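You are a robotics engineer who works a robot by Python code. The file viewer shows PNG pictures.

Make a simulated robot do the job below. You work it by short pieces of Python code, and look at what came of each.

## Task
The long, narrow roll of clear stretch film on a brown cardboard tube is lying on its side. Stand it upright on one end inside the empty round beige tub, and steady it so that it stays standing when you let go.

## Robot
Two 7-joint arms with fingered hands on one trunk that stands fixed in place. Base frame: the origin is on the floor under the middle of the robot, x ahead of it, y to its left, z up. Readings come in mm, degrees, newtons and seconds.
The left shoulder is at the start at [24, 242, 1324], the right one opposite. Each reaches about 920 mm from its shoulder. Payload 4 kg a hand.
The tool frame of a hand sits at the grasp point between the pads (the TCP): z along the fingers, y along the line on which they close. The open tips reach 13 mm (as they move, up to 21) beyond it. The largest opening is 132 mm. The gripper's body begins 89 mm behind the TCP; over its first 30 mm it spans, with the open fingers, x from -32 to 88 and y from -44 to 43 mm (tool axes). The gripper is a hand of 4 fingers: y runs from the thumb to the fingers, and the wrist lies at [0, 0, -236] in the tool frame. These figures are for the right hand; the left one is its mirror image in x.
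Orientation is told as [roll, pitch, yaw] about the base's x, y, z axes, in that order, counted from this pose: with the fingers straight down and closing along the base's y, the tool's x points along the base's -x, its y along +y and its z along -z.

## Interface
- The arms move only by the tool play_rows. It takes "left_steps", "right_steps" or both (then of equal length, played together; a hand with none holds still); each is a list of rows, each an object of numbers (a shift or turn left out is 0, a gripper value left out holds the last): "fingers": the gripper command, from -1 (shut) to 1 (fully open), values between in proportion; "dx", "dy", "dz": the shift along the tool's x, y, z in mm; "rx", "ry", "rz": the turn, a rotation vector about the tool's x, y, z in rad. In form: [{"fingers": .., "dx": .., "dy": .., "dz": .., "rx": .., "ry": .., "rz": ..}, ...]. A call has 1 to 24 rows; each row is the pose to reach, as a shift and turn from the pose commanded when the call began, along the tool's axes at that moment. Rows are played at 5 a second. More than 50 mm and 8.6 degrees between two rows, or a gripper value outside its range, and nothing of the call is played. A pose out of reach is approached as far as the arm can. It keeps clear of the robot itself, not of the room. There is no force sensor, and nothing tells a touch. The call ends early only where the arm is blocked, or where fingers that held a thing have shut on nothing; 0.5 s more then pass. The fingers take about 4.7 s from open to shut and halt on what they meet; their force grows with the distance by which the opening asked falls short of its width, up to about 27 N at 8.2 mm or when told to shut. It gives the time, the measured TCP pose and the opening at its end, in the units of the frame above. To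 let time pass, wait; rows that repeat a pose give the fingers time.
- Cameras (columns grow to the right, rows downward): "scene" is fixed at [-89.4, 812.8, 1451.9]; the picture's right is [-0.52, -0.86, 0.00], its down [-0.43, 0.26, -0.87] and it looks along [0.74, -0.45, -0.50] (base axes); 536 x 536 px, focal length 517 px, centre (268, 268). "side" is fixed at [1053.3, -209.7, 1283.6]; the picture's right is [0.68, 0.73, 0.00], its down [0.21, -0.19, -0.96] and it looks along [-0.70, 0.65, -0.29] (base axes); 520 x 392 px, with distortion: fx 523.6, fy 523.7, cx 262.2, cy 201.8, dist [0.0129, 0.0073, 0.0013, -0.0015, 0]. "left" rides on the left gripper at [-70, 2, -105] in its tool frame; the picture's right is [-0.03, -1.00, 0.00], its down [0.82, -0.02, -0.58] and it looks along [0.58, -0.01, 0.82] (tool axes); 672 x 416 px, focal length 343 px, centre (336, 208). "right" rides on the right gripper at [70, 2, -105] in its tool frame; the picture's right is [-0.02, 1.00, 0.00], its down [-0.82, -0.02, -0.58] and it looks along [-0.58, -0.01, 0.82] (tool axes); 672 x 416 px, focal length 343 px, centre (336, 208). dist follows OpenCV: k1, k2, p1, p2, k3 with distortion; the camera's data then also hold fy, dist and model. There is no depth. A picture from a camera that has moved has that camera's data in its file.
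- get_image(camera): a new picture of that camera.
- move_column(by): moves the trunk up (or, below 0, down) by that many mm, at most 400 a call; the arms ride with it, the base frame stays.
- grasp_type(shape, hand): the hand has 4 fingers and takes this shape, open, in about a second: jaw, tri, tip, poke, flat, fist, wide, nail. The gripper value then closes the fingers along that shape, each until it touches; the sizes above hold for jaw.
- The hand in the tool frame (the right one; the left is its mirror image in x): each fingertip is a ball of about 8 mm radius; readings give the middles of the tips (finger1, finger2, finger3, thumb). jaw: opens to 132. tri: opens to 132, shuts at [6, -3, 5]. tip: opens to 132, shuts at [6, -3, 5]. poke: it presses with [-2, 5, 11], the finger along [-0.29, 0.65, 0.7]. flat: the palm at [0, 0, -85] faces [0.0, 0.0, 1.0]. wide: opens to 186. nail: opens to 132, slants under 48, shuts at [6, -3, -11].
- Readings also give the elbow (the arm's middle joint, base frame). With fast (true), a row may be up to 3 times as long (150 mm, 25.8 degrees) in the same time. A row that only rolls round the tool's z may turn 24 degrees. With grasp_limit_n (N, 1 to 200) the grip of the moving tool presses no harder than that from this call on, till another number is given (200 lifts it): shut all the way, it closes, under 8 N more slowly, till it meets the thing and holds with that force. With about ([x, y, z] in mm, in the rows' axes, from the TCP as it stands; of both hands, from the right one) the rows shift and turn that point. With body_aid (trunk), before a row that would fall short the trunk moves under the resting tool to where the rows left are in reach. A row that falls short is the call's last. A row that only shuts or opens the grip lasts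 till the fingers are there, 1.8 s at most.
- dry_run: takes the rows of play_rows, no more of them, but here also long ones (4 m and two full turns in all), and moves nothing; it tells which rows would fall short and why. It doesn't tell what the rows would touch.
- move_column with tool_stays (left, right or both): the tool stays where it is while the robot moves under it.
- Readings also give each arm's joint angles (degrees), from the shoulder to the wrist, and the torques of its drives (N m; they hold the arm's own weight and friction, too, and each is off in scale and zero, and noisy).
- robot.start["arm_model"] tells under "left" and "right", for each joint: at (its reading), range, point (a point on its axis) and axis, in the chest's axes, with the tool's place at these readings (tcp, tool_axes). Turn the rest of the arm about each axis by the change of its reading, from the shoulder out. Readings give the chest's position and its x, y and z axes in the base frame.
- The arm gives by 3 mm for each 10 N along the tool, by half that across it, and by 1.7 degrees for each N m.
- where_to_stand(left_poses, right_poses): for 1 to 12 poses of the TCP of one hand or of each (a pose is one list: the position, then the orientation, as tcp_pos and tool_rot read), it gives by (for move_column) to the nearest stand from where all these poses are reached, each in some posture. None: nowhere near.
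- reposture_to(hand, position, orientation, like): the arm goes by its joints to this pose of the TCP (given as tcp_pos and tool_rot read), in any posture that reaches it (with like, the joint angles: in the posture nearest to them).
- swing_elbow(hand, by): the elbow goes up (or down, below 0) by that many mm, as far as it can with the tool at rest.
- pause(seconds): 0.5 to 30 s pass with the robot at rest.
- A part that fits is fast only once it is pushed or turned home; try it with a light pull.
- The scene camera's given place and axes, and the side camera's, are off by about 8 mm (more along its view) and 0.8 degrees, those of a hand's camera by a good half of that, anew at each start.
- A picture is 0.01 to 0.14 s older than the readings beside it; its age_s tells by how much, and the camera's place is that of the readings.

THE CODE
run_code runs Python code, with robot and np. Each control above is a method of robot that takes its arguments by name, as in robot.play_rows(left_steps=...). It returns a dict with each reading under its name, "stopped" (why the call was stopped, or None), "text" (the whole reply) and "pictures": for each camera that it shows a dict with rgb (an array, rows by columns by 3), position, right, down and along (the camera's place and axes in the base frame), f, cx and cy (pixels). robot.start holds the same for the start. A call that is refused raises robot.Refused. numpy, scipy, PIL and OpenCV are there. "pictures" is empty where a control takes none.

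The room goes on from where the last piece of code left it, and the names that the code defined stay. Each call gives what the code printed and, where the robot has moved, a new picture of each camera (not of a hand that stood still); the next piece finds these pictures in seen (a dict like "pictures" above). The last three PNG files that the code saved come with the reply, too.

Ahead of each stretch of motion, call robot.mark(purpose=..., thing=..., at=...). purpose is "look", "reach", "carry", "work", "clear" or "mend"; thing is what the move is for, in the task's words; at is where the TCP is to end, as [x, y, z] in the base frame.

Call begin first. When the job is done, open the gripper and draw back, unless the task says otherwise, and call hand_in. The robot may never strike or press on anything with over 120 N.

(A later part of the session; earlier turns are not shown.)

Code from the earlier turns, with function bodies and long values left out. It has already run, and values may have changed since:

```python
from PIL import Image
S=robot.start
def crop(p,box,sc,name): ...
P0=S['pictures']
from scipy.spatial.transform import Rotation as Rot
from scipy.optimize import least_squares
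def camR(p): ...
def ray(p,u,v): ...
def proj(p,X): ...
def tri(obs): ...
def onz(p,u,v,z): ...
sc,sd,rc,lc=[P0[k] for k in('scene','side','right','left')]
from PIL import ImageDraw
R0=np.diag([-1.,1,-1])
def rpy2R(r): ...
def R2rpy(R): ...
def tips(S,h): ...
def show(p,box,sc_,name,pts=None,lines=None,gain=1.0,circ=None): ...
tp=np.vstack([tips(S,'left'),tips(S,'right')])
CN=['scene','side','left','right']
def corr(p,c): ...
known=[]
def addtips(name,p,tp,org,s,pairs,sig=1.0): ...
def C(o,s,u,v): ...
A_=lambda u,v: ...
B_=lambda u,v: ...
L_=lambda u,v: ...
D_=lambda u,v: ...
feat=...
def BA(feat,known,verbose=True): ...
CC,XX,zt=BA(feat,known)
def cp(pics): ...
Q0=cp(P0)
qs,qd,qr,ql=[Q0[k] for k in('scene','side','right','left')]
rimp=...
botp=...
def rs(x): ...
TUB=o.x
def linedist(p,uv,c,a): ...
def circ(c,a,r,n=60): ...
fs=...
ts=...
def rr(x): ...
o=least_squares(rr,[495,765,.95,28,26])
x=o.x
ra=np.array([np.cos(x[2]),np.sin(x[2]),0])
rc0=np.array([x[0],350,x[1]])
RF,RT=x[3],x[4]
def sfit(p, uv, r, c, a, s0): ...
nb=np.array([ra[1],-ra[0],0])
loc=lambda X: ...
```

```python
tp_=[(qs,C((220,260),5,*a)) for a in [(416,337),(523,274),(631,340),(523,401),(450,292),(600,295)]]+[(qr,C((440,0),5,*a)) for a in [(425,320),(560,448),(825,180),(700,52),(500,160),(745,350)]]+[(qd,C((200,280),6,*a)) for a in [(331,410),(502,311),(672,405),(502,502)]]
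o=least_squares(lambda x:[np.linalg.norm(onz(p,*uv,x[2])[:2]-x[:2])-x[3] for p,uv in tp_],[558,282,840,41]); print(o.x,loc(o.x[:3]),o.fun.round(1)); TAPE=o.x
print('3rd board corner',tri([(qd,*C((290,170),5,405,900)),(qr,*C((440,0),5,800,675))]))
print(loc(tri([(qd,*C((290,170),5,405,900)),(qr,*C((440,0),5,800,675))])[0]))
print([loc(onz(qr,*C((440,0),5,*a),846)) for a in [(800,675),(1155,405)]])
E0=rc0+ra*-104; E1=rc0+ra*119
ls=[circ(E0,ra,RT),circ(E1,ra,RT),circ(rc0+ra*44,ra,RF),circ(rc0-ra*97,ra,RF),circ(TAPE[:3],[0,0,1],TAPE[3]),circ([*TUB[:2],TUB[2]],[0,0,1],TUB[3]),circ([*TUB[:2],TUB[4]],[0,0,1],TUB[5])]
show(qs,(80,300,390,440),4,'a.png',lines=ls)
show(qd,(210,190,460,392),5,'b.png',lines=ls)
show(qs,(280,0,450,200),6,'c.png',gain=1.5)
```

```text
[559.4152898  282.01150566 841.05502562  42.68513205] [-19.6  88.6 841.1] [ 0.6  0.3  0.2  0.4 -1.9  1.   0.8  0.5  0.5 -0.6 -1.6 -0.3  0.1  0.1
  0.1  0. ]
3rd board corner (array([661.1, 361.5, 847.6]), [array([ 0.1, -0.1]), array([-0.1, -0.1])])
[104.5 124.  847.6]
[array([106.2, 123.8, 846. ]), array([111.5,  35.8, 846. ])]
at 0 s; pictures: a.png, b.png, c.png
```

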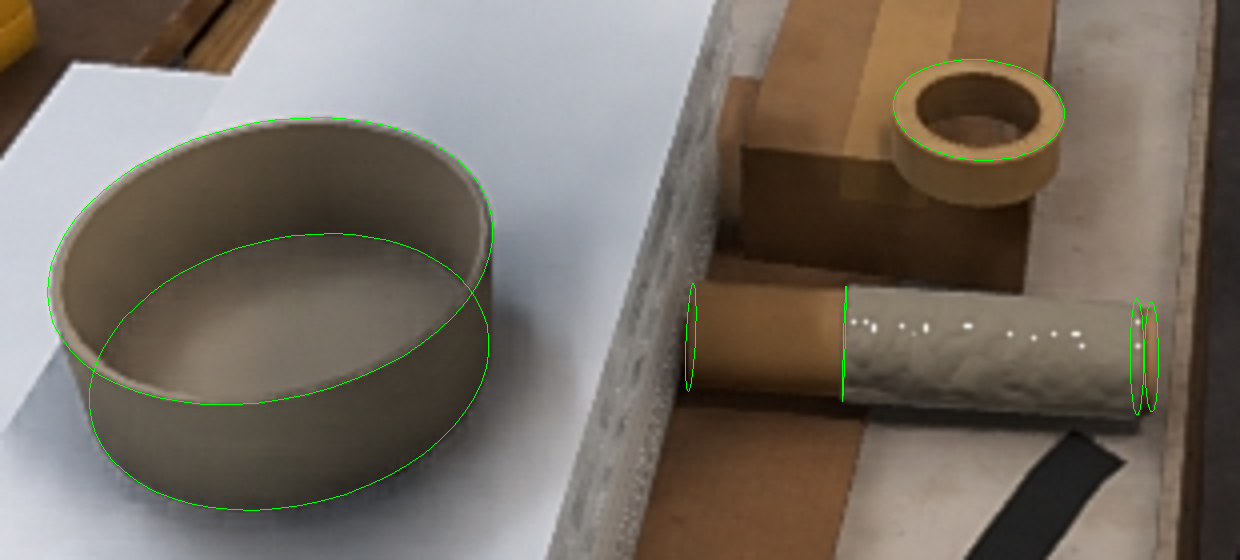

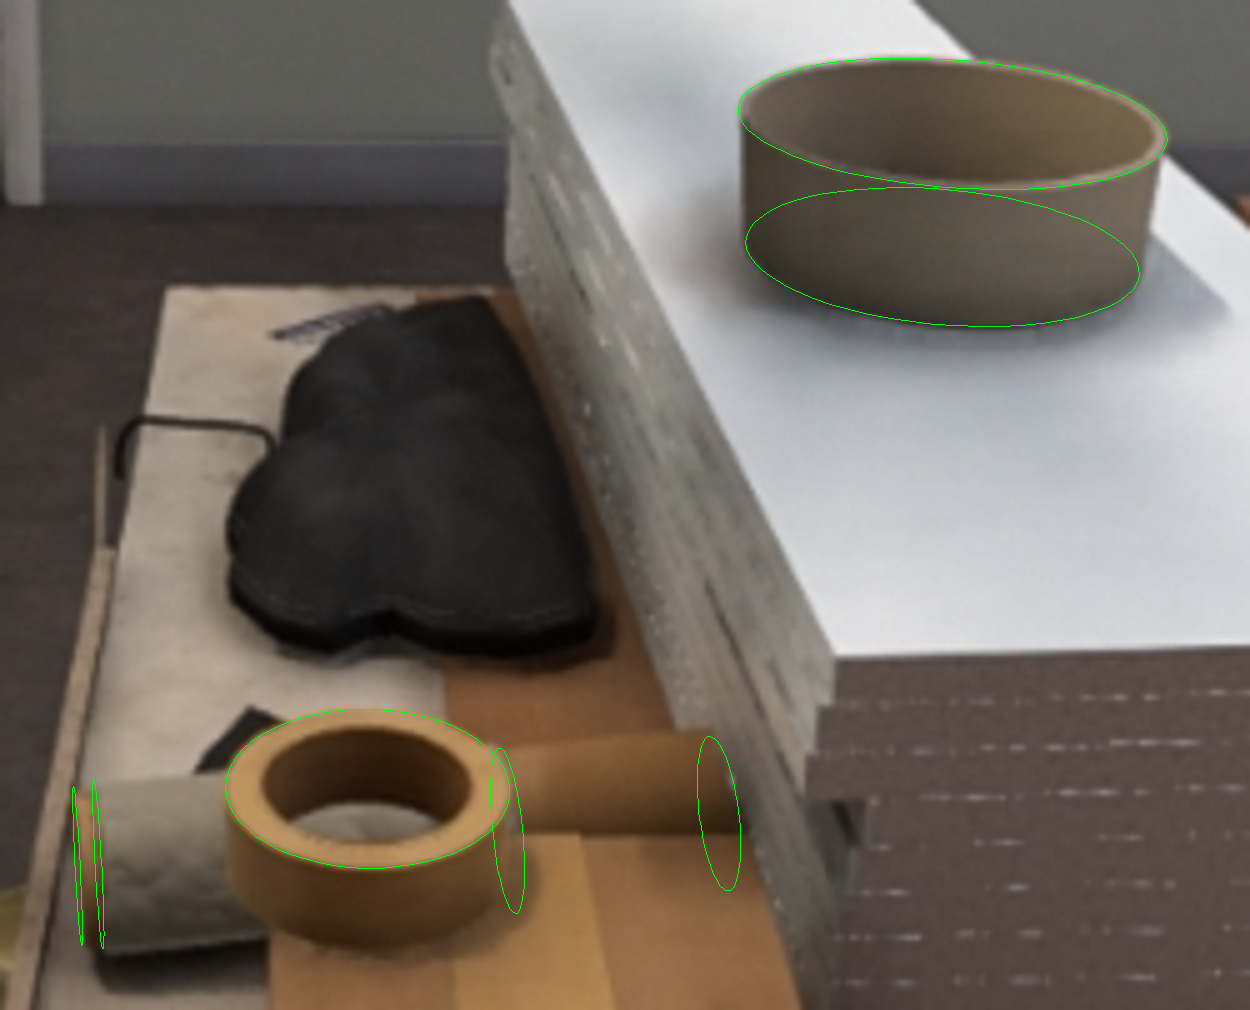

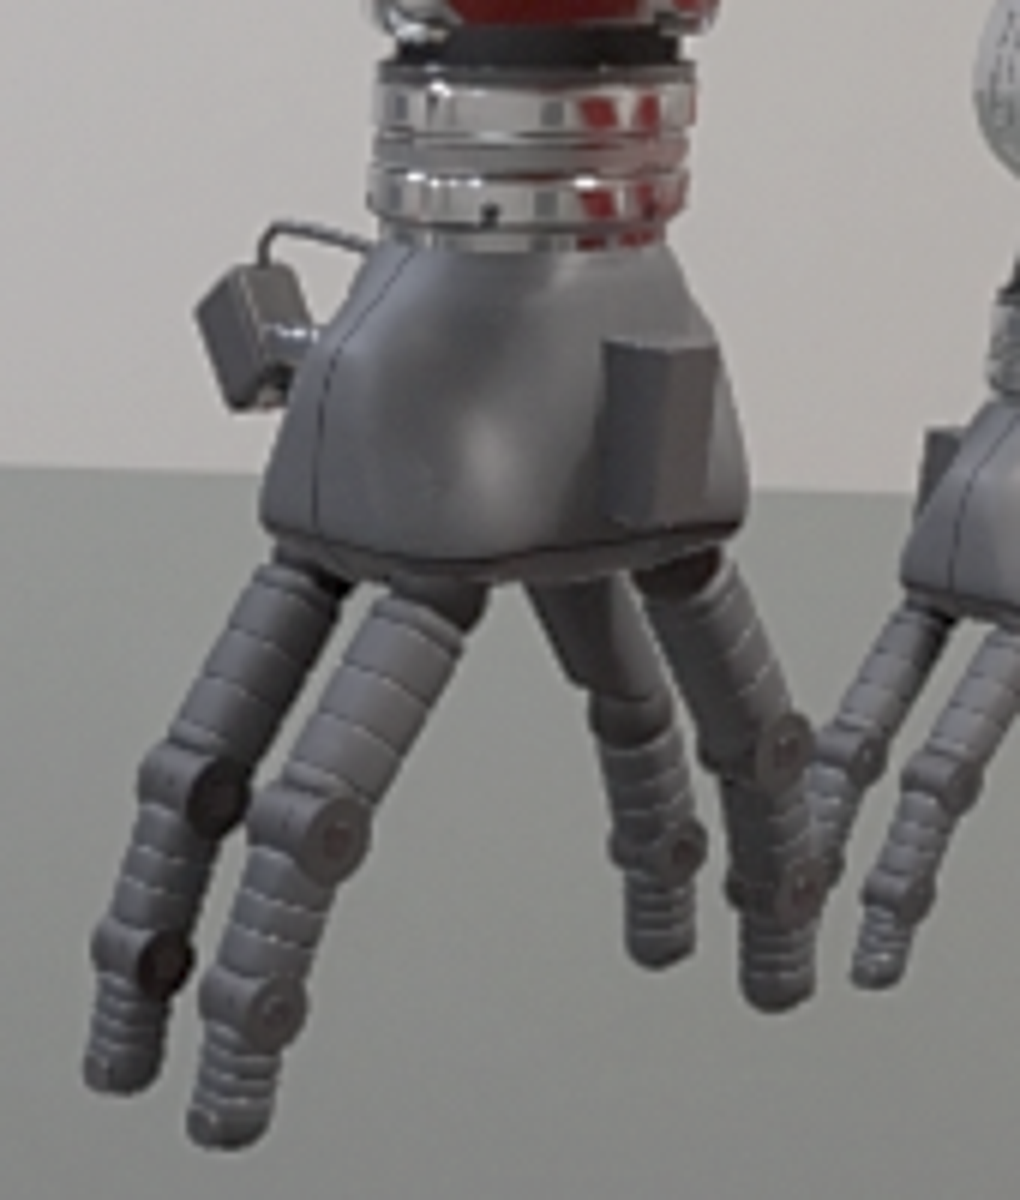

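```python
from scipy.spatial.transform import Slerp
Z=np.array([0,0,1.])
cmd=[np.array(S['left_tcp_pos'],float),rpy2R(S['left_tool_rot'])]
def rows(poses,fing=None):
    out=[]
    for i,(p,R) in enumerate(poses):
        d=cmd[1].T@(p-cmd[0]); r=Rot.from_matrix(cmd[1].T@R).as_rotvec()
        w=dict(zip(['dx','dy','dz','rx','ry','rz'],map(float,[*d,*r])))
        if fing is not None: w['fingers']=float(fing[i] if np.ndim(fing) else fing)
        out.append(w)
    return out
def steps(poses):
    ps=[tuple(cmd)]+list(poses)
    return max(np.linalg.norm(b[0]-a[0]) for a,b in zip(ps,ps[1:])),max(np.degrees(Rot.from_matrix(a[1].T@b[1]).magnitude()) for a,b in zip(ps,ps[1:]))
def play(poses,fing=None,**k):
    global last
    last=robot.play_rows(left_steps=rows(poses,fing),**k)
    cmd[0],cmd[1]=poses[-1][0].copy(),poses[-1][1].copy()
    print('stopped',last['stopped']); print('\n'.join(l for l in last['text'].split('\n') if not l.startswith('right')))
    print('cmd',cmd[0].round(1),R2rpy(cmd[1]).round(1))
    return last
ease=lambda t:t*t*(3-2*t)
def slerp(Ra,Rb,t): return Ra@Rot.from_rotvec(Rot.from_matrix(Ra.T@Rb).as_rotvec()*t).as_matrix()
def line(p1,R1,n,p0=None,R0_=None):
    p0=cmd[0] if p0 is None else p0; Ra=cmd[1] if R0_ is None else R0_
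    return [(p0+(p1-p0)*ease(t),slerp(Ra,R1,ease(t))) for t in np.arange(1,n+1)/n]
def graspR(a,phi):
    b=np.cross(a,Z); b/=np.linalg.norm(b); up=np.cross(b,a); z=-up*np.cos(phi)+b*np.sin(phi); x=-a
    return np.stack([x,np.cross(z,x),z],1)
def placeR(yaw):
    z=np.array([np.cos(yaw),np.sin(yaw),0]); x=-Z
    return np.stack([x,np.cross(z,x),z],1)
Rg=graspR(ra,np.radians(13)); pg=rc0+ra*3
ppre=pg-Rg[:,2]*150-ra*15
print(R2rpy(Rg),pg,ppre)
path=line(ppre,Rg,14); print(steps(path))
print(robot.dry_run(left_steps=rows(path+[(pg,Rg)]))['text'])
for yw in (30,45,55):
    Rp=placeR(np.radians(yw)); pp=np.array([512,656,1005.])
    print(yw,robot.dry_run(left_steps=rows([(ppre,Rg),(pg,Rg),(pg+Z*200-ra*40,Rg),(np.array([480,480,1100.]),slerp(Rg,Rp,.6)),(pp+Z*100,Rp),(pp,Rp),(pp-Rp[:,2]*150+Z*30,Rp)]))['text'])
```

```text
[-13.           0.          53.96439191] [501.11676292 352.42595463 761.77586604] [465.00639148 360.14657985 907.93137575]
(37.405362945122164, 5.904987702519972)
left hand would fall short: row 15 (row 15: joint 1, 2 at its end (1 is at the shoulder); short by 118.0 mm and 0.0 degrees; another posture of the arm reaches the last pose; with body_aid the robot looks for a place from which the rows are in reach)
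left fingertips at the last pose, as now bent (base frame): [[453.0, 408.0, 742.0], [432.0, 379.0, 742.0], [548.0, 294.0, 775.0], [569.0, 324.0, 775.0]]
30 left hand would fall short: row 2, 3, 5, 6, 7 (row 2: joint 1, 2 at its end (1 is at the shoulder); short by 118.0 mm and 0.0 degrees; another posture of the arm reaches the last pose; with body_aid the robot looks for a place from which the rows are in reach)
left fingertips at the last pose, as now bent (base frame): [[347.0, 647.0, 1055.0], [347.0, 647.0, 1019.0], [422.0, 519.0, 1019.0], [421.0, 519.0, 1055.0]]
45 left hand would fall short: row 2, 3, 5, 6, 7 (row 2: joint 1, 2 at its end (1 is at the shoulder); short by 118.0 mm and 0.0 degrees; another posture of the arm reaches the last pose; with body_aid the robot looks for a place from which the rows are in reach)
left fingertips at the last pose, as now bent (base frame): [[355.0, 605.0, 1055.0], [355.0, 605.0, 1019.0], [460.0, 501.0, 1019.0], [460.0, 501.0, 1055.0]]
55 left hand would fall short: row 2, 3, 6, 7 (row 2: joint 1, 2 at its end (1 is at the shoulder); short by 118.0 mm and 0.0 degrees; another posture of the arm reaches the last pose; with body_aid the robot looks for a place from which the rows are in reach)
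left fingertips at the last pose, as now bent (base frame): [[366.0, 579.0, 1055.0], [366.0, 579.0, 1019.0], [488.0, 494.0, 1019.0], [488.0, 494.0, 1055.0]]
at 0 s; pictures: scene, side
```

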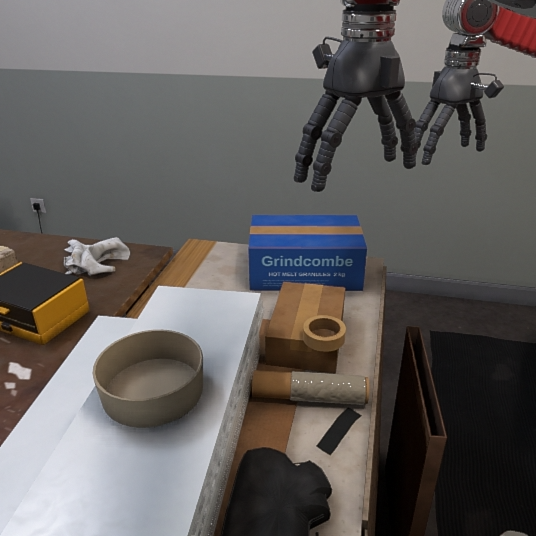

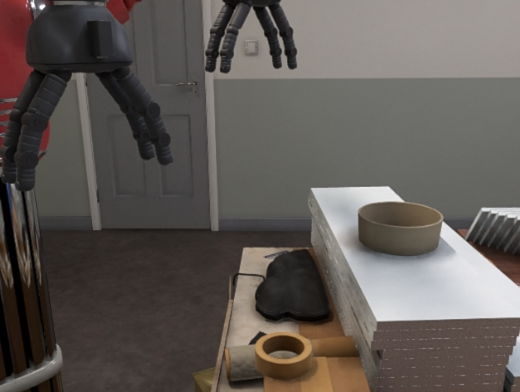

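```python
AM=S['arm_model']['left']; at=np.array(AM['at']); RNG=np.array(AM['range']); PT=np.array(AM['point']); AX=np.array(AM['axis'])
chest=[np.array(S['chest position']),np.array(S['chest axes']).T]
def fk(q):
    R=np.eye(3);t=np.zeros(3);pts=[]
    for i in range(7):
        pts.append(R@PT[i]+t)
        Ri=Rot.from_rotvec(AX[i]/np.linalg.norm(AX[i])*np.radians(q[i]-at[i])).as_matrix()
        t=t+R@(PT[i]-Ri@PT[i]); R=R@Ri
    W=lambda X:chest[0]+chest[1]@X
    return W(R@np.array(AM['tcp'])+t),chest[1]@R@np.array(AM['tool_axes']).T,np.array([W(p) for p in pts])
print(fk(at))
def ik(p,R,q0,qref=None,w=.05):
    qref=q0 if qref is None else qref
    def r(q):
        a,b,_=fk(q); return np.r_[a-p,300*Rot.from_matrix(b@R.T).as_rotvec(),w*(q-qref)]
    o=least_squares(r,np.clip(q0,RNG[:,0]+2.1,RNG[:,1]-2.1),bounds=(RNG[:,0]+2,RNG[:,1]-2)); return o.x,np.linalg.norm(o.fun[:6])
rng=np.random.default_rng(0)
for nm,(p,R) in dict(pre=(ppre,Rg),grasp=(pg,Rg),place=(np.array([512,656,1005.]),placeR(np.radians(48)))).items():
    print(nm); L=[]
    for i in range(30):
        q,e=ik(p,R,rng.uniform(RNG[:,0],RNG[:,1]),w=.01)
        if e<1: L.append(q)
    for q in sorted(L,key=lambda q:(q[5]>0,q[1])): print(q.round(0),fk(q)[2][3].round(0))
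```

```text
(array([ 377.94763,  390.86811, 1249.67068]), array([[-1.00004328, -0.00059841,  0.00019996],
       [-0.00060155,  0.99999993,  0.00000315],
       [-0.00019994,  0.00000619, -1.00004337]]), array([[  23.9873 ,  171.00393, 1323.58987],
       [  23.9729 ,  243.00393, 1323.58267],
       [  34.17206,  334.51109, 1376.22254],
       [  87.80152,  542.63418, 1502.88763],
       [ 191.20337,  508.75552, 1508.08919],
       [ 377.91067,  390.791  , 1486.00441],
       [ 377.95808,  390.78568, 1430.99596]]))
pre
[ 97. -21. 129. 105. -72. -60.  53.] [ 363.  139. 1338.]
[107. -10. 145. 105. -81. -44.  48.] [ 368.  199. 1398.]
[ 18.  51. -23. 105.  56. -85. 170.] [ 118.  512. 1112.]
[  97.  -21.  129.  105.  108.   60. -127.] [ 363.  139. 1338.]
[ 33. -19.  48. 105. 155. 110. -86.] [ 224.  147. 1046.]
[ 107.  -10.  145.  105.   99.   44. -132.] [ 368.  199. 1399.]
[ 107.  -10.  145.  105.   99.   44. -132.] [ 368.  199. 1399.]
[  12.   35.   -4.  105. -137.   99.  -22.] [ 112.  443. 1044.]
[  13.   39.   -9.  105. -133.   95.  -18.] [ 112.  464. 1060.]
[  22.   57.  -31.  105. -120.   80.   -7.] [ 125.  529. 1139.]
[ 107.   58. -145.  105.  -95.   35.    9.] [ 223.  535. 1356.]
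[ 107.   58. -145.  105.  -95.   35.    9.] [ 223.  535. 1356.]
[  60.   68.  -83.  105. -107.   59.    3.] [ 163.  560. 1246.]
[-64. 132.  18. 105. -86.  23.   9.] [ 258.  499. 1401.]
[-64. 132.  18. 105. -86.  23.   9.] [ 258.  499. 1401.]
grasp
[ 38. -20.  66.  79. -29. -81.  91.] [ 242.  147. 1061.]
[ 71. -19. 118.  79. -60. -58.  66.] [ 342.  153. 1193.]
[ 81. -12. 137.  79. -71. -46.  59.] [ 365.  191. 1241.]
[ 29.  46. -49.  79.  57. -61. 166.] [ 165.  482. 1102.]
[ 30.  47. -50.  79.  58. -60. 166.] [ 167.  483. 1105.]
[ 37.  50. -64.  79.  63. -55. 170.] [ 183.  495. 1131.]
[ 37.  50. -64.  79.  63. -55. 170.] [ 183.  495. 1131.]
[ 37.  50. -64.  79.  63. -55. 170.] [ 183.  495. 1131.]
[ 37.  50. -64.  79.  63. -55. 170.] [ 183.  495. 1131.]
[ 35. -19.  60.  79. 155.  83. -86.] [ 230.  155. 1048.]
[ 29. -15.  50.  79. 162.  86. -79.] [ 208.  175. 1028.]
[  85.   -7.  145.   79.  104.   40. -124.] [ 372.  215. 1260.]
[  15.   11.    9.   79. -162.   86.  -47.] [137. 316. 995.]
[  85.   41. -145.   79.  -81.   18.   -1.] [ 299.  460. 1268.]
[  85.   41. -145.   79.  -81.   18.   -1.] [ 299.  460. 1268.]
[  75.   48. -126.   79.  -94.   29.    1.] [ 267.  487. 1237.]
[  65.   51. -108.   79. -101.   37.   -1.] [ 240.  500. 1208.]
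[  64.   51. -107.   79. -102.   37.   -1.] [ 239.  500. 1206.]
[  62.   52. -103.   79. -103.   39.   -2.] [ 233.  502. 1199.]
place
[ 24. -11.  61.  92.  44. -13.  21.] [ 179.  203. 1007.]
[ 24. -10.  60.  92.  41. -12.  25.] [ 175.  206. 1004.]
[ 23. -10.  59.  92.  39. -12.  28.] [ 171.  208. 1003.]
[ 22.  -9.  57.  92.  34. -11.  35.] [165. 212. 999.]
[19. -8. 54. 92. 22. -9. 49.] [154. 221. 994.]
[17. -6. 51. 92.  8. -9. 66.] [144. 229. 990.]
[17. -5. 50. 92.  2. -9. 73.] [140. 233. 988.]
[16. -5. 49. 92. -4. -9. 79.] [136. 236. 987.]
[15. -4. 48. 92. -9. -9. 86.] [132. 239. 986.]
[ 15.  -4.  48.  92. -11.  -9.  88.] [131. 240. 985.]
[ -2.  23.  16.  92. -59. -35. 170.] [  39.  390. 1001.]
[ -2.  23.  16.  92. -59. -35. 170.] [  39.  390. 1001.]
[   4.   60.  -29.   92.  -42.  -67. -157.] [  61.  543. 1137.]
[   6.   62.  -34.   92.  -41.  -68. -155.] [  66.  548. 1147.]
[  87.   63. -145.   92.  -14.  -86. -121.] [ 199.  550. 1285.]
[  84.   65. -140.   92.  -16.  -85. -124.] [ 189.  554. 1279.]
[  68.   69. -118.   92.  -22.  -83. -131.] [ 157.  565. 1253.]
[  31.   70.  -69.   92.  -32.  -76. -144.] [ 106.  566. 1202.]
[  55.   71. -100.   92.  -26.  -81. -136.] [ 137.  568. 1235.]
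[  28.  -13.   65.   92. -129.   16. -170.] [ 195.  194. 1016.]
[ 14.  -3.  46.  92. 159.   9. -80.] [124. 247. 983.]
[ -4.  37.   3.  92. 125.  47.   3.] [  29.  457. 1040.]
[ -5.  39.   1.  92. 126.  49.   4.] [  29.  464. 1046.]
[  0.  56. -21.  92. 135.  63.  19.] [  50.  530. 1117.]
[ 14.  66. -46.  92. 143.  72.  30.] [  82.  558. 1171.]
at 0 s; pictures: none, as the robot has not moved
```

```python
from scipy.interpolate import CubicSpline
def margin(q): return np.min(np.minimum(q-RNG[:,0],RNG[:,1]-q))
def sim(q0,poses):
    Q=[];q=np.array(q0,float);E=0
    for p,R in poses:
        q,e=ik(p,R,q,w=.1);Q.append(q);E=max(E,e)
    return np.array(Q),E
pp=np.array([512,656,1005.])
def whole(yw):
    Rp=placeR(np.radians(yw)); pl=pg-Rg[:,2]*220-ra*35
    return [(ppre,Rg)]+line(pg,Rg,3,ppre,Rg)+line(pl,Rg,4,pg,Rg)+line(pp+Z*100,Rp,20,pl,Rg)+line(pp,Rp,3,pp+Z*100,Rp)+line(pp-Rp[:,2]*140+Z*40,Rp,3,pp,Rp)
for q0 in ([22,57,-31,105,-120,80,-7],[60,68,-83,105,-107,59,3]):
    for yw in (0,15,30,45,60,75,90,105):
        Q,E=sim(q0,whole(yw)); print(yw,round(E,1),'margin',round(min(map(margin,Q))),'minq6',abs(Q[:,5]).min().round(),'maxstep',abs(np.diff(Q,axis=0)).max().round(),Q[3].round(),Q[-4].round(),Q[-1].round())
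```

```text
0 14.6 margin 2 minq6 5.0 maxstep 73.0 [  24.   42.  -38.   79. -128.   66.  -18.] [  82.   77. -145.   74.  -83.  -62.  -81.] [  82.  104. -136.   94. -104.  -55.  -83.]
15 55.1 margin 2 minq6 2.0 maxstep 88.0 [  24.   42.  -38.   79. -128.   66.  -18.] [ 168.  145. -145.   86.  -76.   22. -158.] [ 135.  145. -145.  111. -115.   -7. -107.]
30 29.2 margin 2 minq6 19.0 maxstep 57.0 [  24.   42.  -38.   79. -128.   66.  -18.] [   6.    6.   45.   92. -122.   19. -146.] [  -7.   -9.   52.  120. -126.   29. -139.]
45 123.1 margin 2 minq6 66.0 maxstep 60.0 [  24.   42.  -38.   79. -128.   66.  -18.] [  89.   47. -145.   82. -162.   88.   55.] [  96.   51. -145.  116. -162.  113.   58.]
60 61.8 margin 2 minq6 66.0 maxstep 52.0 [  24.   42.  -38.   79. -128.   66.  -18.] [  87.   47. -145.   81. -162.   93.   58.] [  94.   50. -145.  110. -162.  113.   59.]
75 24.1 margin 2 minq6 66.0 maxstep 27.0 [  24.   42.  -38.   79. -128.   66.  -18.] [  85.   48. -142.   79. -160.   98.   57.] [  94.   40. -145.   98. -147.  113.   63.]
90 5.8 margin 2 minq6 66.0 maxstep 23.0 [  24.   42.  -38.   79. -128.   66.  -18.] [  72.   45. -118.   64. -160.  105.   45.] [  91.   28. -145.   79. -128.  113.   61.]
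105 0.3 margin 2 minq6 66.0 maxstep 17.0 [  24.   42.  -38.   79. -128.   66.  -18.] [  72.   32. -125.   39. -141.  103.   42.] [  82.   19. -139.   46. -122.  113.   46.]
0 14.6 margin 2 minq6 5.0 maxstep 73.0 [  51.   52.  -86.   79. -109.   46.   -5.] [  82.   77. -145.   74.  -83.  -62.  -81.] [  82.  104. -136.   94. -104.  -55.  -83.]
15 55.1 margin 2 minq6 2.0 maxstep 63.0 [  51.   52.  -86.   79. -109.   46.   -5.] [ 168.  145. -145.   86.  -76.   22. -158.] [ 135.  145. -145.  111. -115.   -7. -107.]
30 91.5 margin 2 minq6 12.0 maxstep 66.0 [  51.   52.  -86.   79. -109.   46.   -5.] [ 163.  145. -145.   96. -132.   15.  -98.] [ 141.  145. -142.  116. -162.   13.  -59.]
45 123.1 margin 2 minq6 46.0 maxstep 61.0 [  51.   52.  -86.   79. -109.   46.   -5.] [  89.   47. -145.   82. -162.   88.   55.] [  96.   51. -145.  116. -162.  113.   58.]
60 61.8 margin 2 minq6 46.0 maxstep 46.0 [  51.   52.  -86.   79. -109.   46.   -5.] [  87.   47. -145.   81. -162.   93.   58.] [  94.   50. -145.  110. -162.  113.   59.]
75 24.1 margin 2 minq6 46.0 maxstep 19.0 [  51.   52.  -86.   79. -109.   46.   -5.] [  85.   48. -142.   79. -160.   98.   57.] [  94.   40. -145.   98. -147.  113.   63.]
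90 5.8 margin 2 minq6 46.0 maxstep 23.0 [  51.   52.  -86.   79. -109.   46.   -5.] [  72.   45. -118.   64. -160.  105.   45.] [  91.   28. -145.   79. -128.  113.   61.]
105 0.2 margin 2 minq6 46.0 maxstep 14.0 [  51.   52.  -86.   79. -109.   46.   -5.] [  72.   32. -125.   39. -141.  103.   42.] [  82.   19. -139.   46. -122.  113.   46.]
at 0 s; pictures: none, as the robot has not moved
```

```python
def segd(X,a,b):
    t=np.clip((X-a)@(b-a)/((b-a)@(b-a)),0,1); return np.linalg.norm(X-a-np.outer(t,b-a),axis=1)
cands=[]
for q0 in ([107,-10,145,105,-81,-44,48],[33,-19,48,105,-25,-110,94],[15,0,30,105,0,-110,120],[10,20,10,105,25,-105,140],[12,35,-4,105,43,-99,158],[18,51,-23,105,56,-85,170],[107,58,-145,105,85,-35,-170],[15,0,30,105,-160,110,-60],[12,35,-4,105,-137,99,-22]):
    q,e=ik(ppre,Rg,np.array(q0,float)); 
    X=np.array([fk(at+(q-at)*t)[0] for t in np.linspace(0,1,21)])
    print('pre',q.round(),round(e,1),'elbow',fk(q)[2][3].round(),'dev',segd(X,X[0],X[-1]).max().round(),'minz',X[:,2].min().round())
    print('   ',X[2::3].round().tolist())
    for yw in (30,45,60):
        Q,E=sim(q,whole(yw)); print('   ',yw,round(E,1),'margin',round(min(map(margin,Q))),'minq6',abs(Q[:,5]).min().round(),'maxstep',abs(np.diff(Q,axis=0)).max().round(),Q[3].round(),Q[-4].round(),Q[-1].round())
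```

```text
pre [107. -10. 145. 105. -81. -44.  48.] 0.0 elbow [ 368.  199. 1398.] dev 728.0 minz 881.0
    [[437.0, 347.0, 1399.0], [335.0, 380.0, 1682.0], [43.0, 545.0, 1780.0], [-182.0, 746.0, 1552.0], [-112.0, 821.0, 1162.0], [196.0, 676.0, 907.0], [465.0, 360.0, 908.0]]
    30 0.1 margin 2 minq6 40.0 maxstep 14.0 [ 85.  -7. 145.  79. -76. -40.  56.] [ 70.  -0. 124.  92.  33. -77. -32.] [ 70.  -8. 129. 120.  38. -97. -21.]
    45 0.1 margin 2 minq6 40.0 maxstep 14.0 [ 85.  -7. 145.  79. -76. -40.  56.] [ 69. -10. 119.  93.  48. -57. -36.] [ 78. -21. 133. 122.  50. -75. -32.]
    60 6.7 margin 2 minq6 31.0 maxstep 18.0 [ 85.  -7. 145.  79. -76. -40.  56.] [ 71. -14. 119.  88.  69. -41. -55.] [ 91. -21. 145. 114.  65. -64. -56.]
pre [  33.  -19.   48.  105.  -25. -110.   94.] 0.0 elbow [ 224.  147. 1047.] dev 404.0 minz 908.0
    [[446.0, 340.0, 1293.0], [506.0, 355.0, 1445.0], [486.0, 509.0, 1557.0], [431.0, 705.0, 1492.0], [410.0, 782.0, 1260.0], [442.0, 649.0, 1012.0], [465.0, 360.0, 908.0]]
    30 38.6 margin 2 minq6 15.0 maxstep 14.0 [ 31. -16.  52.  79. -20. -85.  99.] [  4.   9.  42.  92.  54. -15.  42.] [-11.  -6.  49. 120.  51. -25.  47.]
    45 38.6 margin 2 minq6 10.0 maxstep 14.0 [ 31. -16.  52.  79. -20. -85.  99.] [ 12.  -1.  45.  93.  -2. -10.  82.] [ -3. -17.  43. 122.  -2. -17.  82.]
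    60 38.6 margin 2 minq6 0.0 maxstep 23.0 [ 31. -16.  52.  79. -20. -85.  99.] [ 32. -15.  65.  88. -59.   0. 115.] [  4. -21.  33. 115. -75. -25. 143.]
pre [  15.    9.   17.  105.   16. -113.  133.] 0.1 elbow [140. 306. 994.] dev 325.0 minz 908.0
    [[435.0, 333.0, 1268.0], [513.0, 326.0, 1370.0], [556.0, 443.0, 1447.0], [563.0, 601.0, 1390.0], [550.0, 666.0, 1205.0], [522.0, 568.0, 1004.0], [465.0, 360.0, 908.0]]
    30 0.3 margin 2 minq6 8.0 maxstep 18.0 [ 16.   7.  14.  79.  13. -87. 129.] [ -6.  23.  26.  92. -27.  -8. 141.] [-29.  16.  32. 120. -25. -15. 142.]
    45 0.3 margin 2 minq6 31.0 maxstep 18.0 [ 16.   7.  14.  79.  13. -87. 129.] [ -3.  24.  17.  93. -57. -31. 170.] [-22.  17.  16. 122. -54. -43. 162.]
    60 0.3 margin 2 minq6 46.0 maxstep 18.0 [ 16.   7.  14.  79.  13. -87. 129.] [  5.  19.  14.  88. -66. -46. 170.] [ -7.   8.   9. 115. -68. -57. 158.]
pre [  13.   18.   10.  105.   26. -109.  143.] 0.0 elbow [ 125.  357. 1003.] dev 310.0 minz 908.0
    [[431.0, 332.0, 1263.0], [510.0, 319.0, 1354.0], [564.0, 423.0, 1423.0], [583.0, 569.0, 1368.0], [573.0, 632.0, 1194.0], [536.0, 545.0, 1004.0], [465.0, 360.0, 908.0]]
    30 0.1 margin 2 minq6 8.0 maxstep 14.0 [ 14.  14.   5.  79.  22. -85. 136.] [ -6.  23.  26.  92. -27.  -8. 141.] [-29.  16.  32. 120. -25. -15. 142.]
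    45 0.2 margin 2 minq6 31.0 maxstep 14.0 [ 14.  14.   5.  79.  22. -85. 136.] [ -3.  24.  17.  93. -57. -31. 170.] [-22.  17.  16. 122. -54. -43. 162.]
    60 0.3 margin 2 minq6 46.0 maxstep 14.0 [ 14.  14.   5.  79.  22. -85. 136.] [  5.  19.  14.  88. -66. -46. 170.] [ -7.   8.   9. 115. -68. -57. 158.]
pre [ 12.  35.  -4. 105.  43. -99. 158.] 0.0 elbow [ 112.  442. 1044.] dev 284.0 minz 908.0
    [[422.0, 332.0, 1256.0], [500.0, 308.0, 1328.0], [567.0, 390.0, 1384.0], [604.0, 514.0, 1335.0], [601.0, 574.0, 1180.0], [554.0, 509.0, 1005.0], [465.0, 360.0, 908.0]]
    30 0.1 margin 6 minq6 9.0 maxstep 14.0 [ 15.  27. -12.  79.  36. -78. 148.] [ -7.  24.  25.  92. -33.  -9. 148.] [-30.  17.  31. 120. -30. -16. 148.]
    45 0.2 margin 2 minq6 31.0 maxstep 14.0 [ 15.  27. -12.  79.  36. -78. 148.] [ -3.  24.  17.  93. -57. -31. 170.] [-22.  17.  16. 122. -54. -43. 162.]
    60 0.3 margin 2 minq6 46.0 maxstep 14.0 [ 15.  27. -12.  79.  36. -78. 148.] [  5.  19.  14.  88. -66. -46. 170.] [ -7.   8.   9. 115. -68. -57. 158.]
pre [ 18.  51. -23. 105.  56. -85. 170.] 0.0 elbow [ 118.  512. 1112.] dev 258.0 minz 908.0
    [[413.0, 335.0, 1251.0], [484.0, 304.0, 1305.0], [558.0, 364.0, 1348.0], [607.0, 465.0, 1305.0], [612.0, 521.0, 1169.0], [564.0, 477.0, 1008.0], [465.0, 360.0, 908.0]]
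    30 0.1 margin 2 minq6 11.0 maxstep 14.0 [ 20.  38. -30.  79.  48. -69. 159.] [ -8.  27.  23.  92. -45. -11. 163.] [-33.  22.  28. 120. -41. -19. 163.]
    45 0.2 margin 2 minq6 31.0 maxstep 14.0 [ 20.  38. -30.  79.  48. -69. 159.] [ -3.  24.  17.  93. -57. -31. 170.] [-22.  17.  16. 122. -54. -43. 162.]
    60 0.3 margin 2 minq6 46.0 maxstep 14.0 [ 20.  38. -30.  79.  48. -69. 159.] [  5.  19.  14.  88. -66. -46. 170.] [ -7.   8.   9. 115. -68. -57. 158.]
pre [ 107.   58. -145.  105.   85.  -35. -170.] 1.5 elbow [ 223.  535. 1356.] dev 167.0 minz 908.0
    [[377.0, 365.0, 1236.0], [418.0, 337.0, 1248.0], [485.0, 340.0, 1247.0], [550.0, 341.0, 1189.0], [579.0, 314.0, 1080.0], [546.0, 301.0, 968.0], [465.0, 360.0, 908.0]]
    30 8.8 margin 2 minq6 18.0 maxstep 14.0 [  85.   41. -145.   81.   89.  -18. -170.] [  86.   72. -145.   92.  -38.  -72. -115.] [  88.   93. -145.  120.  -50.  -80. -132.]
    45 8.8 margin 2 minq6 18.0 maxstep 14.0 [  85.   41. -145.   81.   89.  -18. -170.] [  86.   65. -144.   93.  -18.  -84. -121.] [  88.   74. -145.  122.  -25. -105. -132.]
    60 19.5 margin 2 minq6 18.0 maxstep 13.0 [  85.   41. -145.   81.   89.  -18. -170.] [  86.   56. -143.   88.    1.  -93. -123.] [  92.   57. -145.  115.    3. -113. -125.]
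pre [  15.   11.   16.  105. -162.  112.  -45.] 0.0 elbow [137. 316. 995.] dev 153.0 minz 908.0
    [[390.0, 435.0, 1233.0], [405.0, 489.0, 1193.0], [418.0, 522.0, 1137.0], [430.0, 528.0, 1071.0], [442.0, 502.0, 1004.0], [455.0, 445.0, 946.0], [465.0, 360.0, 908.0]]
    30 29.2 margin 2 minq6 19.0 maxstep 55.0 [  15.   11.    9.   79. -162.   86.  -47.] [   6.    6.   45.   92. -122.   19. -146.] [  -7.   -9.   52.  120. -126.   29. -139.]
    45 123.1 margin 2 minq6 74.0 maxstep 61.0 [  15.   11.    9.   79. -162.   86.  -47.] [  89.   47. -145.   82. -162.   88.   55.] [  96.   51. -145.  116. -162.  113.   58.]
    60 61.8 margin 2 minq6 85.0 maxstep 52.0 [  15.   11.    9.   79. -162.   86.  -47.] [  87.   47. -145.   81. -162.   93.   58.] [  94.   50. -145.  110. -162.  113.   59.]
pre [  12.   35.   -4.  105. -137.   99.  -22.] 0.0 elbow [ 112.  442. 1044.] dev 126.0 minz 908.0
    [[386.0, 429.0, 1228.0], [394.0, 474.0, 1183.0], [402.0, 498.0, 1126.0], [412.0, 499.0, 1062.0], [426.0, 476.0, 1000.0], [444.0, 428.0, 946.0], [465.0, 360.0, 908.0]]
    30 29.2 margin 2 minq6 19.0 maxstep 55.0 [  15.   27.  -12.   79. -144.   78.  -32.] [   6.    6.   45.   92. -122.   19. -146.] [  -7.   -9.   52.  120. -126.   29. -139.]
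    45 123.1 margin 2 minq6 74.0 maxstep 61.0 [  15.   27.  -12.   79. -144.   78.  -32.] [  89.   47. -145.   82. -162.   88.   55.] [  96.   51. -145.  116. -162.  113.   58.]
    60 61.8 margin 2 minq6 78.0 maxstep 52.0 [  15.   27.  -12.   79. -144.   78.  -32.] [  87.   47. -145.   81. -162.   93.   58.] [  94.   50. -145.  110. -162.  113.   59.]
at 0 s; pictures: none, as the robot has not moved
```

```python
def wholeshort(yw,h=0):
    Rp=placeR(np.radians(yw)); pl=pg-Rg[:,2]*220-ra*35
    L=[(ppre,Rg),(pg,Rg),(pl,Rg)]+[(pl+(pp+Z*100-pl)*t,slerp(Rg,Rp,t)) for t in (.25,.5,.75,1)]+[(pp,Rp),(pp-Rp[:,2]*120+Z*40,Rp)]
    return [(p+Z*h,R) for p,R in L]
for h in (150,220,300):
    for yw in (0,20,40,55):
        print(h,yw,robot.dry_run(left_steps=rows(wholeshort(yw,h)))['text'].split('\n')[0][:220])
print(robot.where_to_stand(left_poses=[[*map(float,pg),*map(float,R2rpy(Rg))],[*map(float,pp),0,-90,45]])['text'])
```

```text
150 0 every row is in reach
150 20 every row is in reach
150 40 left hand would fall short: row 7, 8, 9 (row 7: joint 5 at its end (1 is at the shoulder); short by 67.0 mm and 19.0 degrees; another posture of the arm reaches the last pose; with body_aid the robot looks for a place fr
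150 55 every row is in reach
220 0 every row is in reach
220 20 every row is in reach
220 40 left hand would fall short: row 7, 8, 9 (row 7: joint 5 at its end (1 is at the shoulder); short by 37.0 mm and 11.0 degrees; another posture of the arm reaches the last pose; with body_aid the robot looks for a place fr
220 55 every row is in reach
300 0 every row is in reach
300 20 every row is in reach
300 40 left hand would fall short: row 7, 8, 9 (row 7: joint 5 at its end (1 is at the shoulder); short by 6.0 mm and 2.0 degrees; another posture of the arm reaches the last pose; with body_aid the robot looks for a place from
300 55 every row is in reach
by: -100.0
at 0 s; pictures: scene, side
```

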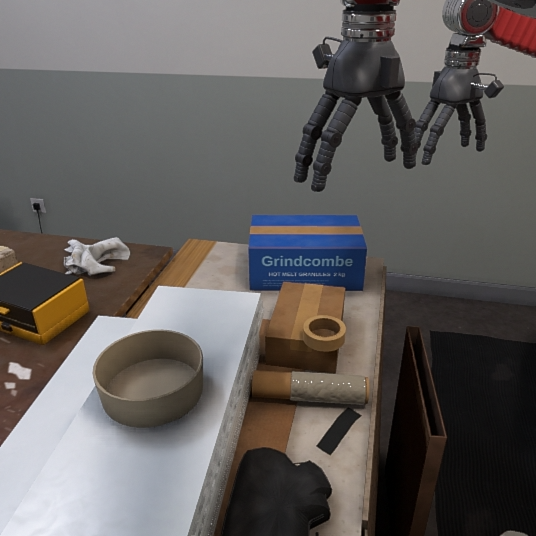

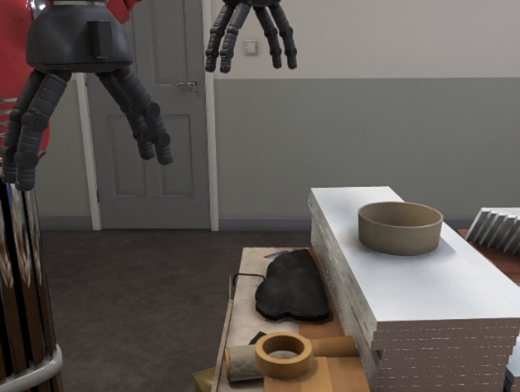

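```python
show(ql,(350,0,672,416),3,'a.png',gain=1.6)
show(qs,(360,290,536,536),4,'b.png',gain=1.8)
show(qd,(0,0,130,392),3,'c.png',gain=1.6)
print(tri([(qs,407,327),(qr,268,103)]),tri([(qs,430,437),(ql,480,27)]))
def mixpath(yw,h):
    return [(p+Z*h,R) for p,R in whole(yw)]
for h in (150,200,250):
    for yw in (0,10,20,30):
        Q,E=sim(at,line(ppre+Z*h,Rg,8)+mixpath(yw,h)); print(h,yw,round(E,1),'margin',round(min(map(margin,Q))),'maxstep',abs(np.diff(Q,axis=0)).max().round(),Q[11].round(),Q[-4].round(),Q[-1].round(),fk(Q[-4])[2][3].round()-Z*h)
```

```text
(array([ 691.3, -120.9,  599.8]), [array([0.4, 0.2]), array([0.4, 0.5])]) (array([368.7, 119.5, 615. ]), [array([ 7.2, -1.9]), array([-6.2, -5. ])])
150 0 1.5 margin 2 maxstep 22.0 [-64. 142.  13.  99. -63.  18.  -6.] [ 134.  110. -145.   93. -139.  -15.  -56.] [ 100.  127. -114.  109. -149.  -21.  -44.] [ -35.  581. 1084.]
150 10 13.0 margin 2 maxstep 31.0 [-64. 142.  13.  99. -63.  18.  -6.] [ 146.  122. -145.  102. -162.    4.  -44.] [ 118.  135. -121.  121. -159.    1.  -43.] [ -52.  553. 1019.]
150 20 8.4 margin 2 maxstep 57.0 [-64. 142.  13.  99. -63.  18.  -6.] [ 168.  142. -145.  107. -147.   23.  -82.] [ 137.  145. -129.  131. -161.   22.  -55.] [-11. 473. 905.]
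150 30 37.6 margin 2 maxstep 116.0 [-64. 142.  13.  99. -63.  18.  -6.] [ 168.  144. -145.  110. -162.   27.  -69.] [ 147.  145. -131.  136. -162.   40.  -56.] [-13. 465. 899.]
200 0 0.3 margin 2 maxstep 19.0 [-58. 134.  20. 102. -72.  29.  -1.] [ 129.  110. -134.   97. -156.  -10.  -37.] [  98.  128. -105.  111. -162.  -17.  -27.] [ -42.  583. 1045.]
200 10 0.6 margin 2 maxstep 21.0 [-58. 134.  20. 102. -72.  29.  -1.] [ 145.  118. -141.  104. -162.    8.  -40.] [ 111.  133. -111.  124. -155.    4.  -40.] [-44. 564. 988.]
200 20 2.2 margin 2 maxstep 40.0 [-58. 134.  20. 102. -72.  29.  -1.] [ 168.  136. -145.  110. -154.   28.  -70.] [ 145.  145. -123.  134. -145.   33.  -69.] [ -5. 501. 882.]
200 30 31.2 margin 2 maxstep 66.0 [-58. 134.  20. 102. -72.  29.  -1.] [ 168.  137. -144.  113. -162.   34.  -63.] [ 153.  145. -130.  140. -162.   49.  -58.] [ -7. 497. 878.]
250 0 0.5 margin 14 maxstep 15.0 [-50. 133.  19. 105. -68.  34.  -4.] [  83.  105.  -95.   99. -115.  -14.  -66.] [  69.  128.  -87.  113. -125.  -24.  -51.] [ -37.  593. 1079.]
250 10 0.5 margin 2 maxstep 24.0 [-50. 133.  19. 105. -68.  34.  -4.] [ 134.  113. -130.  107. -162.   10.  -33.] [ 102.  131.  -99.  125. -151.    6.  -35.] [-46. 578. 981.]
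250 20 1.1 margin 2 maxstep 24.0 [-50. 133.  19. 105. -68.  34.  -4.] [ 158.  123. -142.  112. -162.   29.  -47.] [ 136.  136. -114.  135. -147.   35.  -55.] [-21. 551. 903.]
250 30 26.1 margin 2 maxstep 64.0 [-50. 133.  19. 105. -68.  34.  -4.] [ 168.  129. -143.  115. -162.   41.  -56.] [ 165.  145. -130.  142. -161.   59.  -64.] [  1. 528. 864.]
at 0 s; pictures: a.png, b.png, c.png
```

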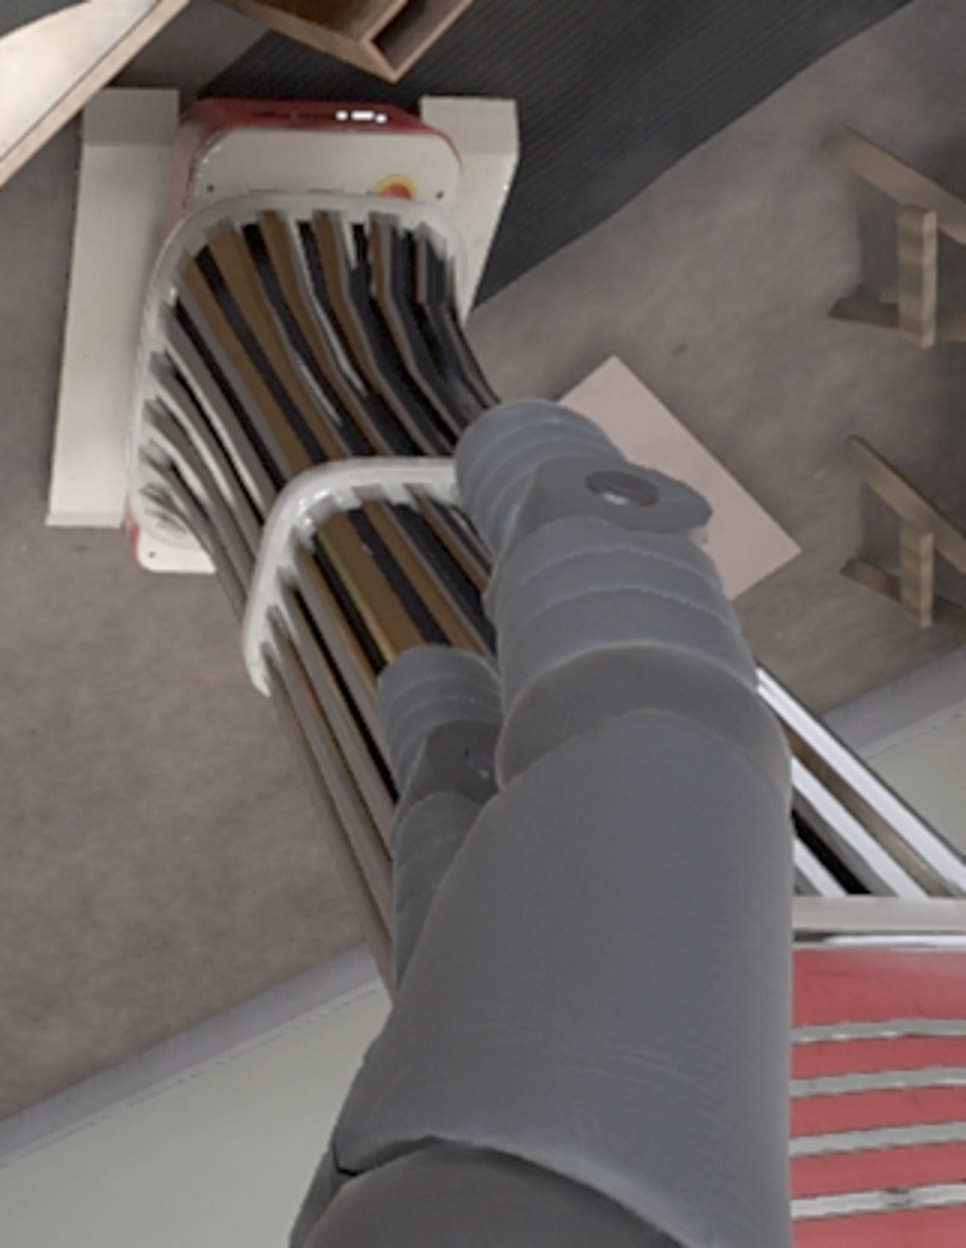

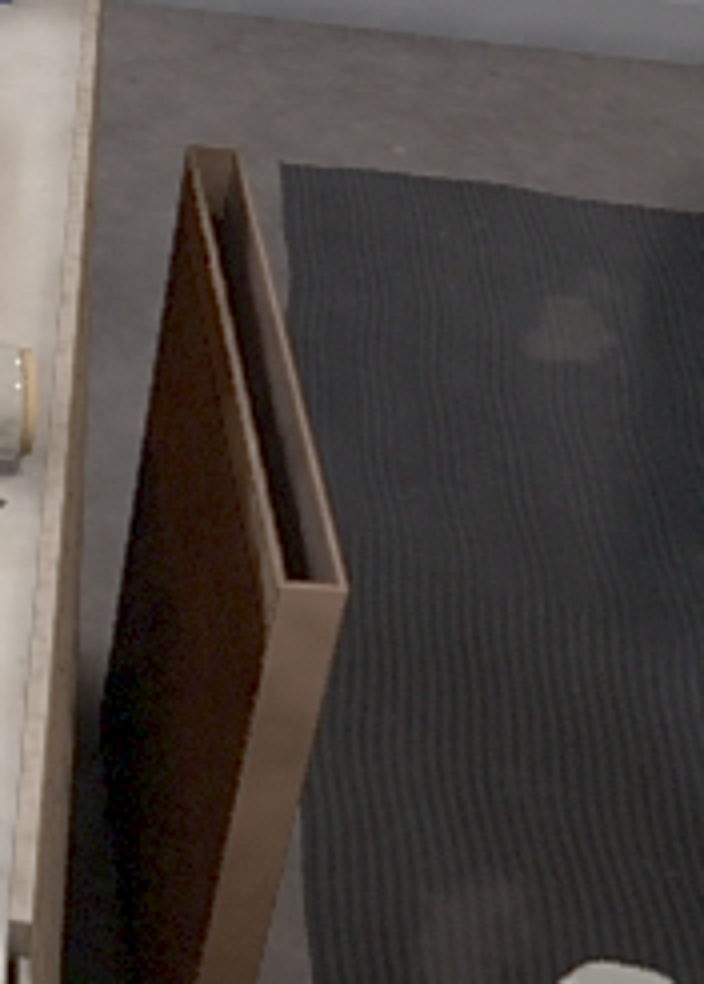

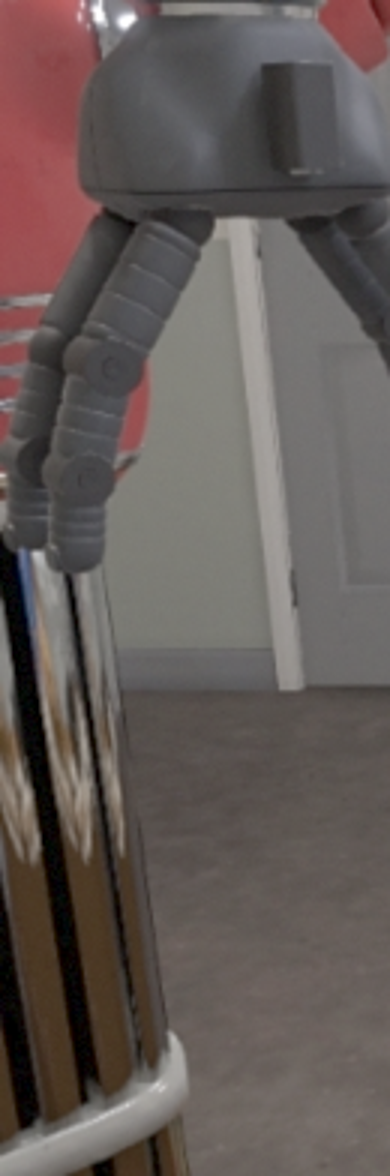

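```python
def fine(yw,h):
    Rp=placeR(np.radians(yw)); pl=pg-Rg[:,2]*170-ra*35; pa=pp+Z*95
    L=[(ppre,Rg),(pg,Rg),(pl,Rg)]
    c1=pl+Z*170; c2=pa+Z*30+np.array([-30,-100,0])
    for t in np.arange(1,16)/15:
        L.append(((1-t)**3*pl+3*t*(1-t)**2*c1+3*t*t*(1-t)*c2+t**3*pa,slerp(Rg,Rp,t)))
    L+=[(pp,Rp),(pp-Z*10,Rp),(pp-Rp[:,2]*60,Rp),(pp-Rp[:,2]*160+Z*40,Rp)]
    return [(p+Z*h,R) for p,R in L]
for h in (180,230,260):
    for yw in (-5,5,15,25,32):
        print(h,yw,robot.dry_run(left_steps=rows(fine(yw,h)))['text'].split('\n')[0][:160])
```

```text
180 -5 every row is in reach
180 5 every row is in reach
180 15 every row is in reach
180 25 every row is in reach
180 32 left hand would fall short: row 16, 17, 18, 19, 20, 21, 22 (row 16: joint 5 at its end (1 is at the shoulder); short by 6.0 mm and 1.0 degrees; another posture 
230 -5 every row is in reach
230 5 every row is in reach
230 15 every row is in reach
230 25 every row is in reach
230 32 left hand would fall short: row 17, 18, 19, 20, 21, 22 (row 17: joint 5 at its end (1 is at the shoulder); short by 9.0 mm and 2.0 degrees; the last pose is in 
260 -5 every row is in reach
260 5 every row is in reach
260 15 every row is in reach
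260 25 every row is in reach
260 32 left hand would fall short: row 19, 20, 22 (row 19: joint 5 at its end (1 is at the shoulder); short by 91.0 mm and 0.0 degrees; the last pose is in reach with
at 0 s; pictures: scene, side
```

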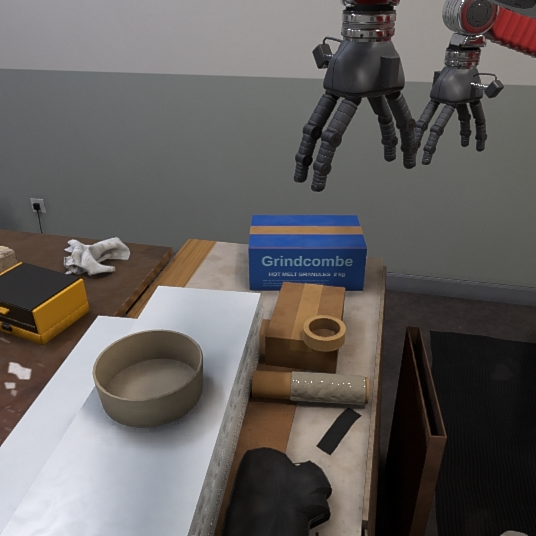

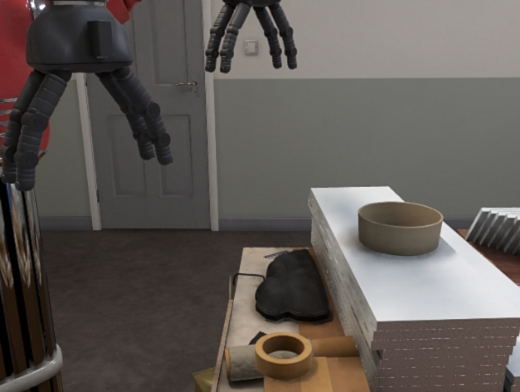

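```python
ROLL='roll of clear stretch film'
robot.mark(purpose='reach',thing=ROLL,at=[float(v) for v in pg.round()])
r=robot.move_column(by=-210); print(r['text'])
cmd=[np.array(r['left_tcp_pos'],float),rpy2R(r['left_tool_rot'])]
if not r['stopped']:
    path=line(ppre,Rg,12); print(steps(path))
    play(path,0.15)
```

```text
t: 3.2
left_tcp_pos: [378.1, 390.7, 1038.1]
left_tool_rot: [0.0, 0.1, -0.1]
left_opening: 131.6
left_shape: jaw
left_fingertips: [[-17.2, 73.9, 3.8], [17.7, 74.4, 5.3], [17.6, -73.7, 4.4], [-16.8, -73.8, 5.2]]
left_joint angles: [2.7, 118.0, 17.0, 119.8, -59.9, 86.2, -56.0]
left_joint torques: [7.68, 12.35, 5.68, -3.27, -0.04, -0.06, -0.08]
left_elbow: [91.4, 550.5, 1287.0]
right_tcp_pos: [542.6, 19.5, 957.0]
right_tool_rot: [0.0, 0.0, 0.1]
right_opening: 131.8
right_shape: jaw
right_fingertips: [[18.2, 74.2, 5.1], [-18.1, 73.8, 4.9], [-18.4, -73.9, 4.5], [17.2, -74.0, 5.0]]
right_joint angles: [86.5, 4.9, -60.7, 79.3, 73.2, -115.3, -22.2]
right_joint torques: [22.06, -3.86, 3.51, 0.14, -0.06, -0.1, -0.14]
right_elbow: [404.4, -247.0, 1063.6]
trunk travel left (down, up): [-339.0, 416.0]
chest position: [30.3, 0.2, 1113.4]
chest axes: [[0.9929, 0.0001, -0.1187], [-0.0001, 1.0, 0.0], [0.1187, 0.0, 0.9929]]
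(19.748953883512076, 6.873491741978078)
stopped None
t: 6.4
left_tcp_pos: [464.5, 358.9, 910.0]
left_tool_rot: [-13.1, -0.2, 54.2]
left_opening: 75.9
left_shape: jaw
left_fingertips: [[-18.5, 46.3, 6.1], [17.7, 46.2, 5.2], [17.9, -45.3, 5.4], [-18.4, -46.0, 5.4]]
left_joint angles: [-17.8, 123.2, 12.2, 118.9, -69.1, 49.7, -1.2]
left_joint torques: [11.13, 10.61, 6.33, -2.74, 0.07, -0.09, -0.08]
left_elbow: [160.1, 535.6, 1281.2]
left joints allow a turn about the tool's z of: [170.0, -200.0]
trunk travel left (down, up): [-339.0, 416.0]
chest position: [30.6, 0.2, 1113.2]
chest axes: [[0.9929, 0.0001, -0.119], [-0.0001, 1.0, 0.0], [0.119, 0.0, 0.9929]]
cmd [465.  360.1 907.9] [-13.   0.  54.]
at 6 s; pictures: scene, right, left, side
```

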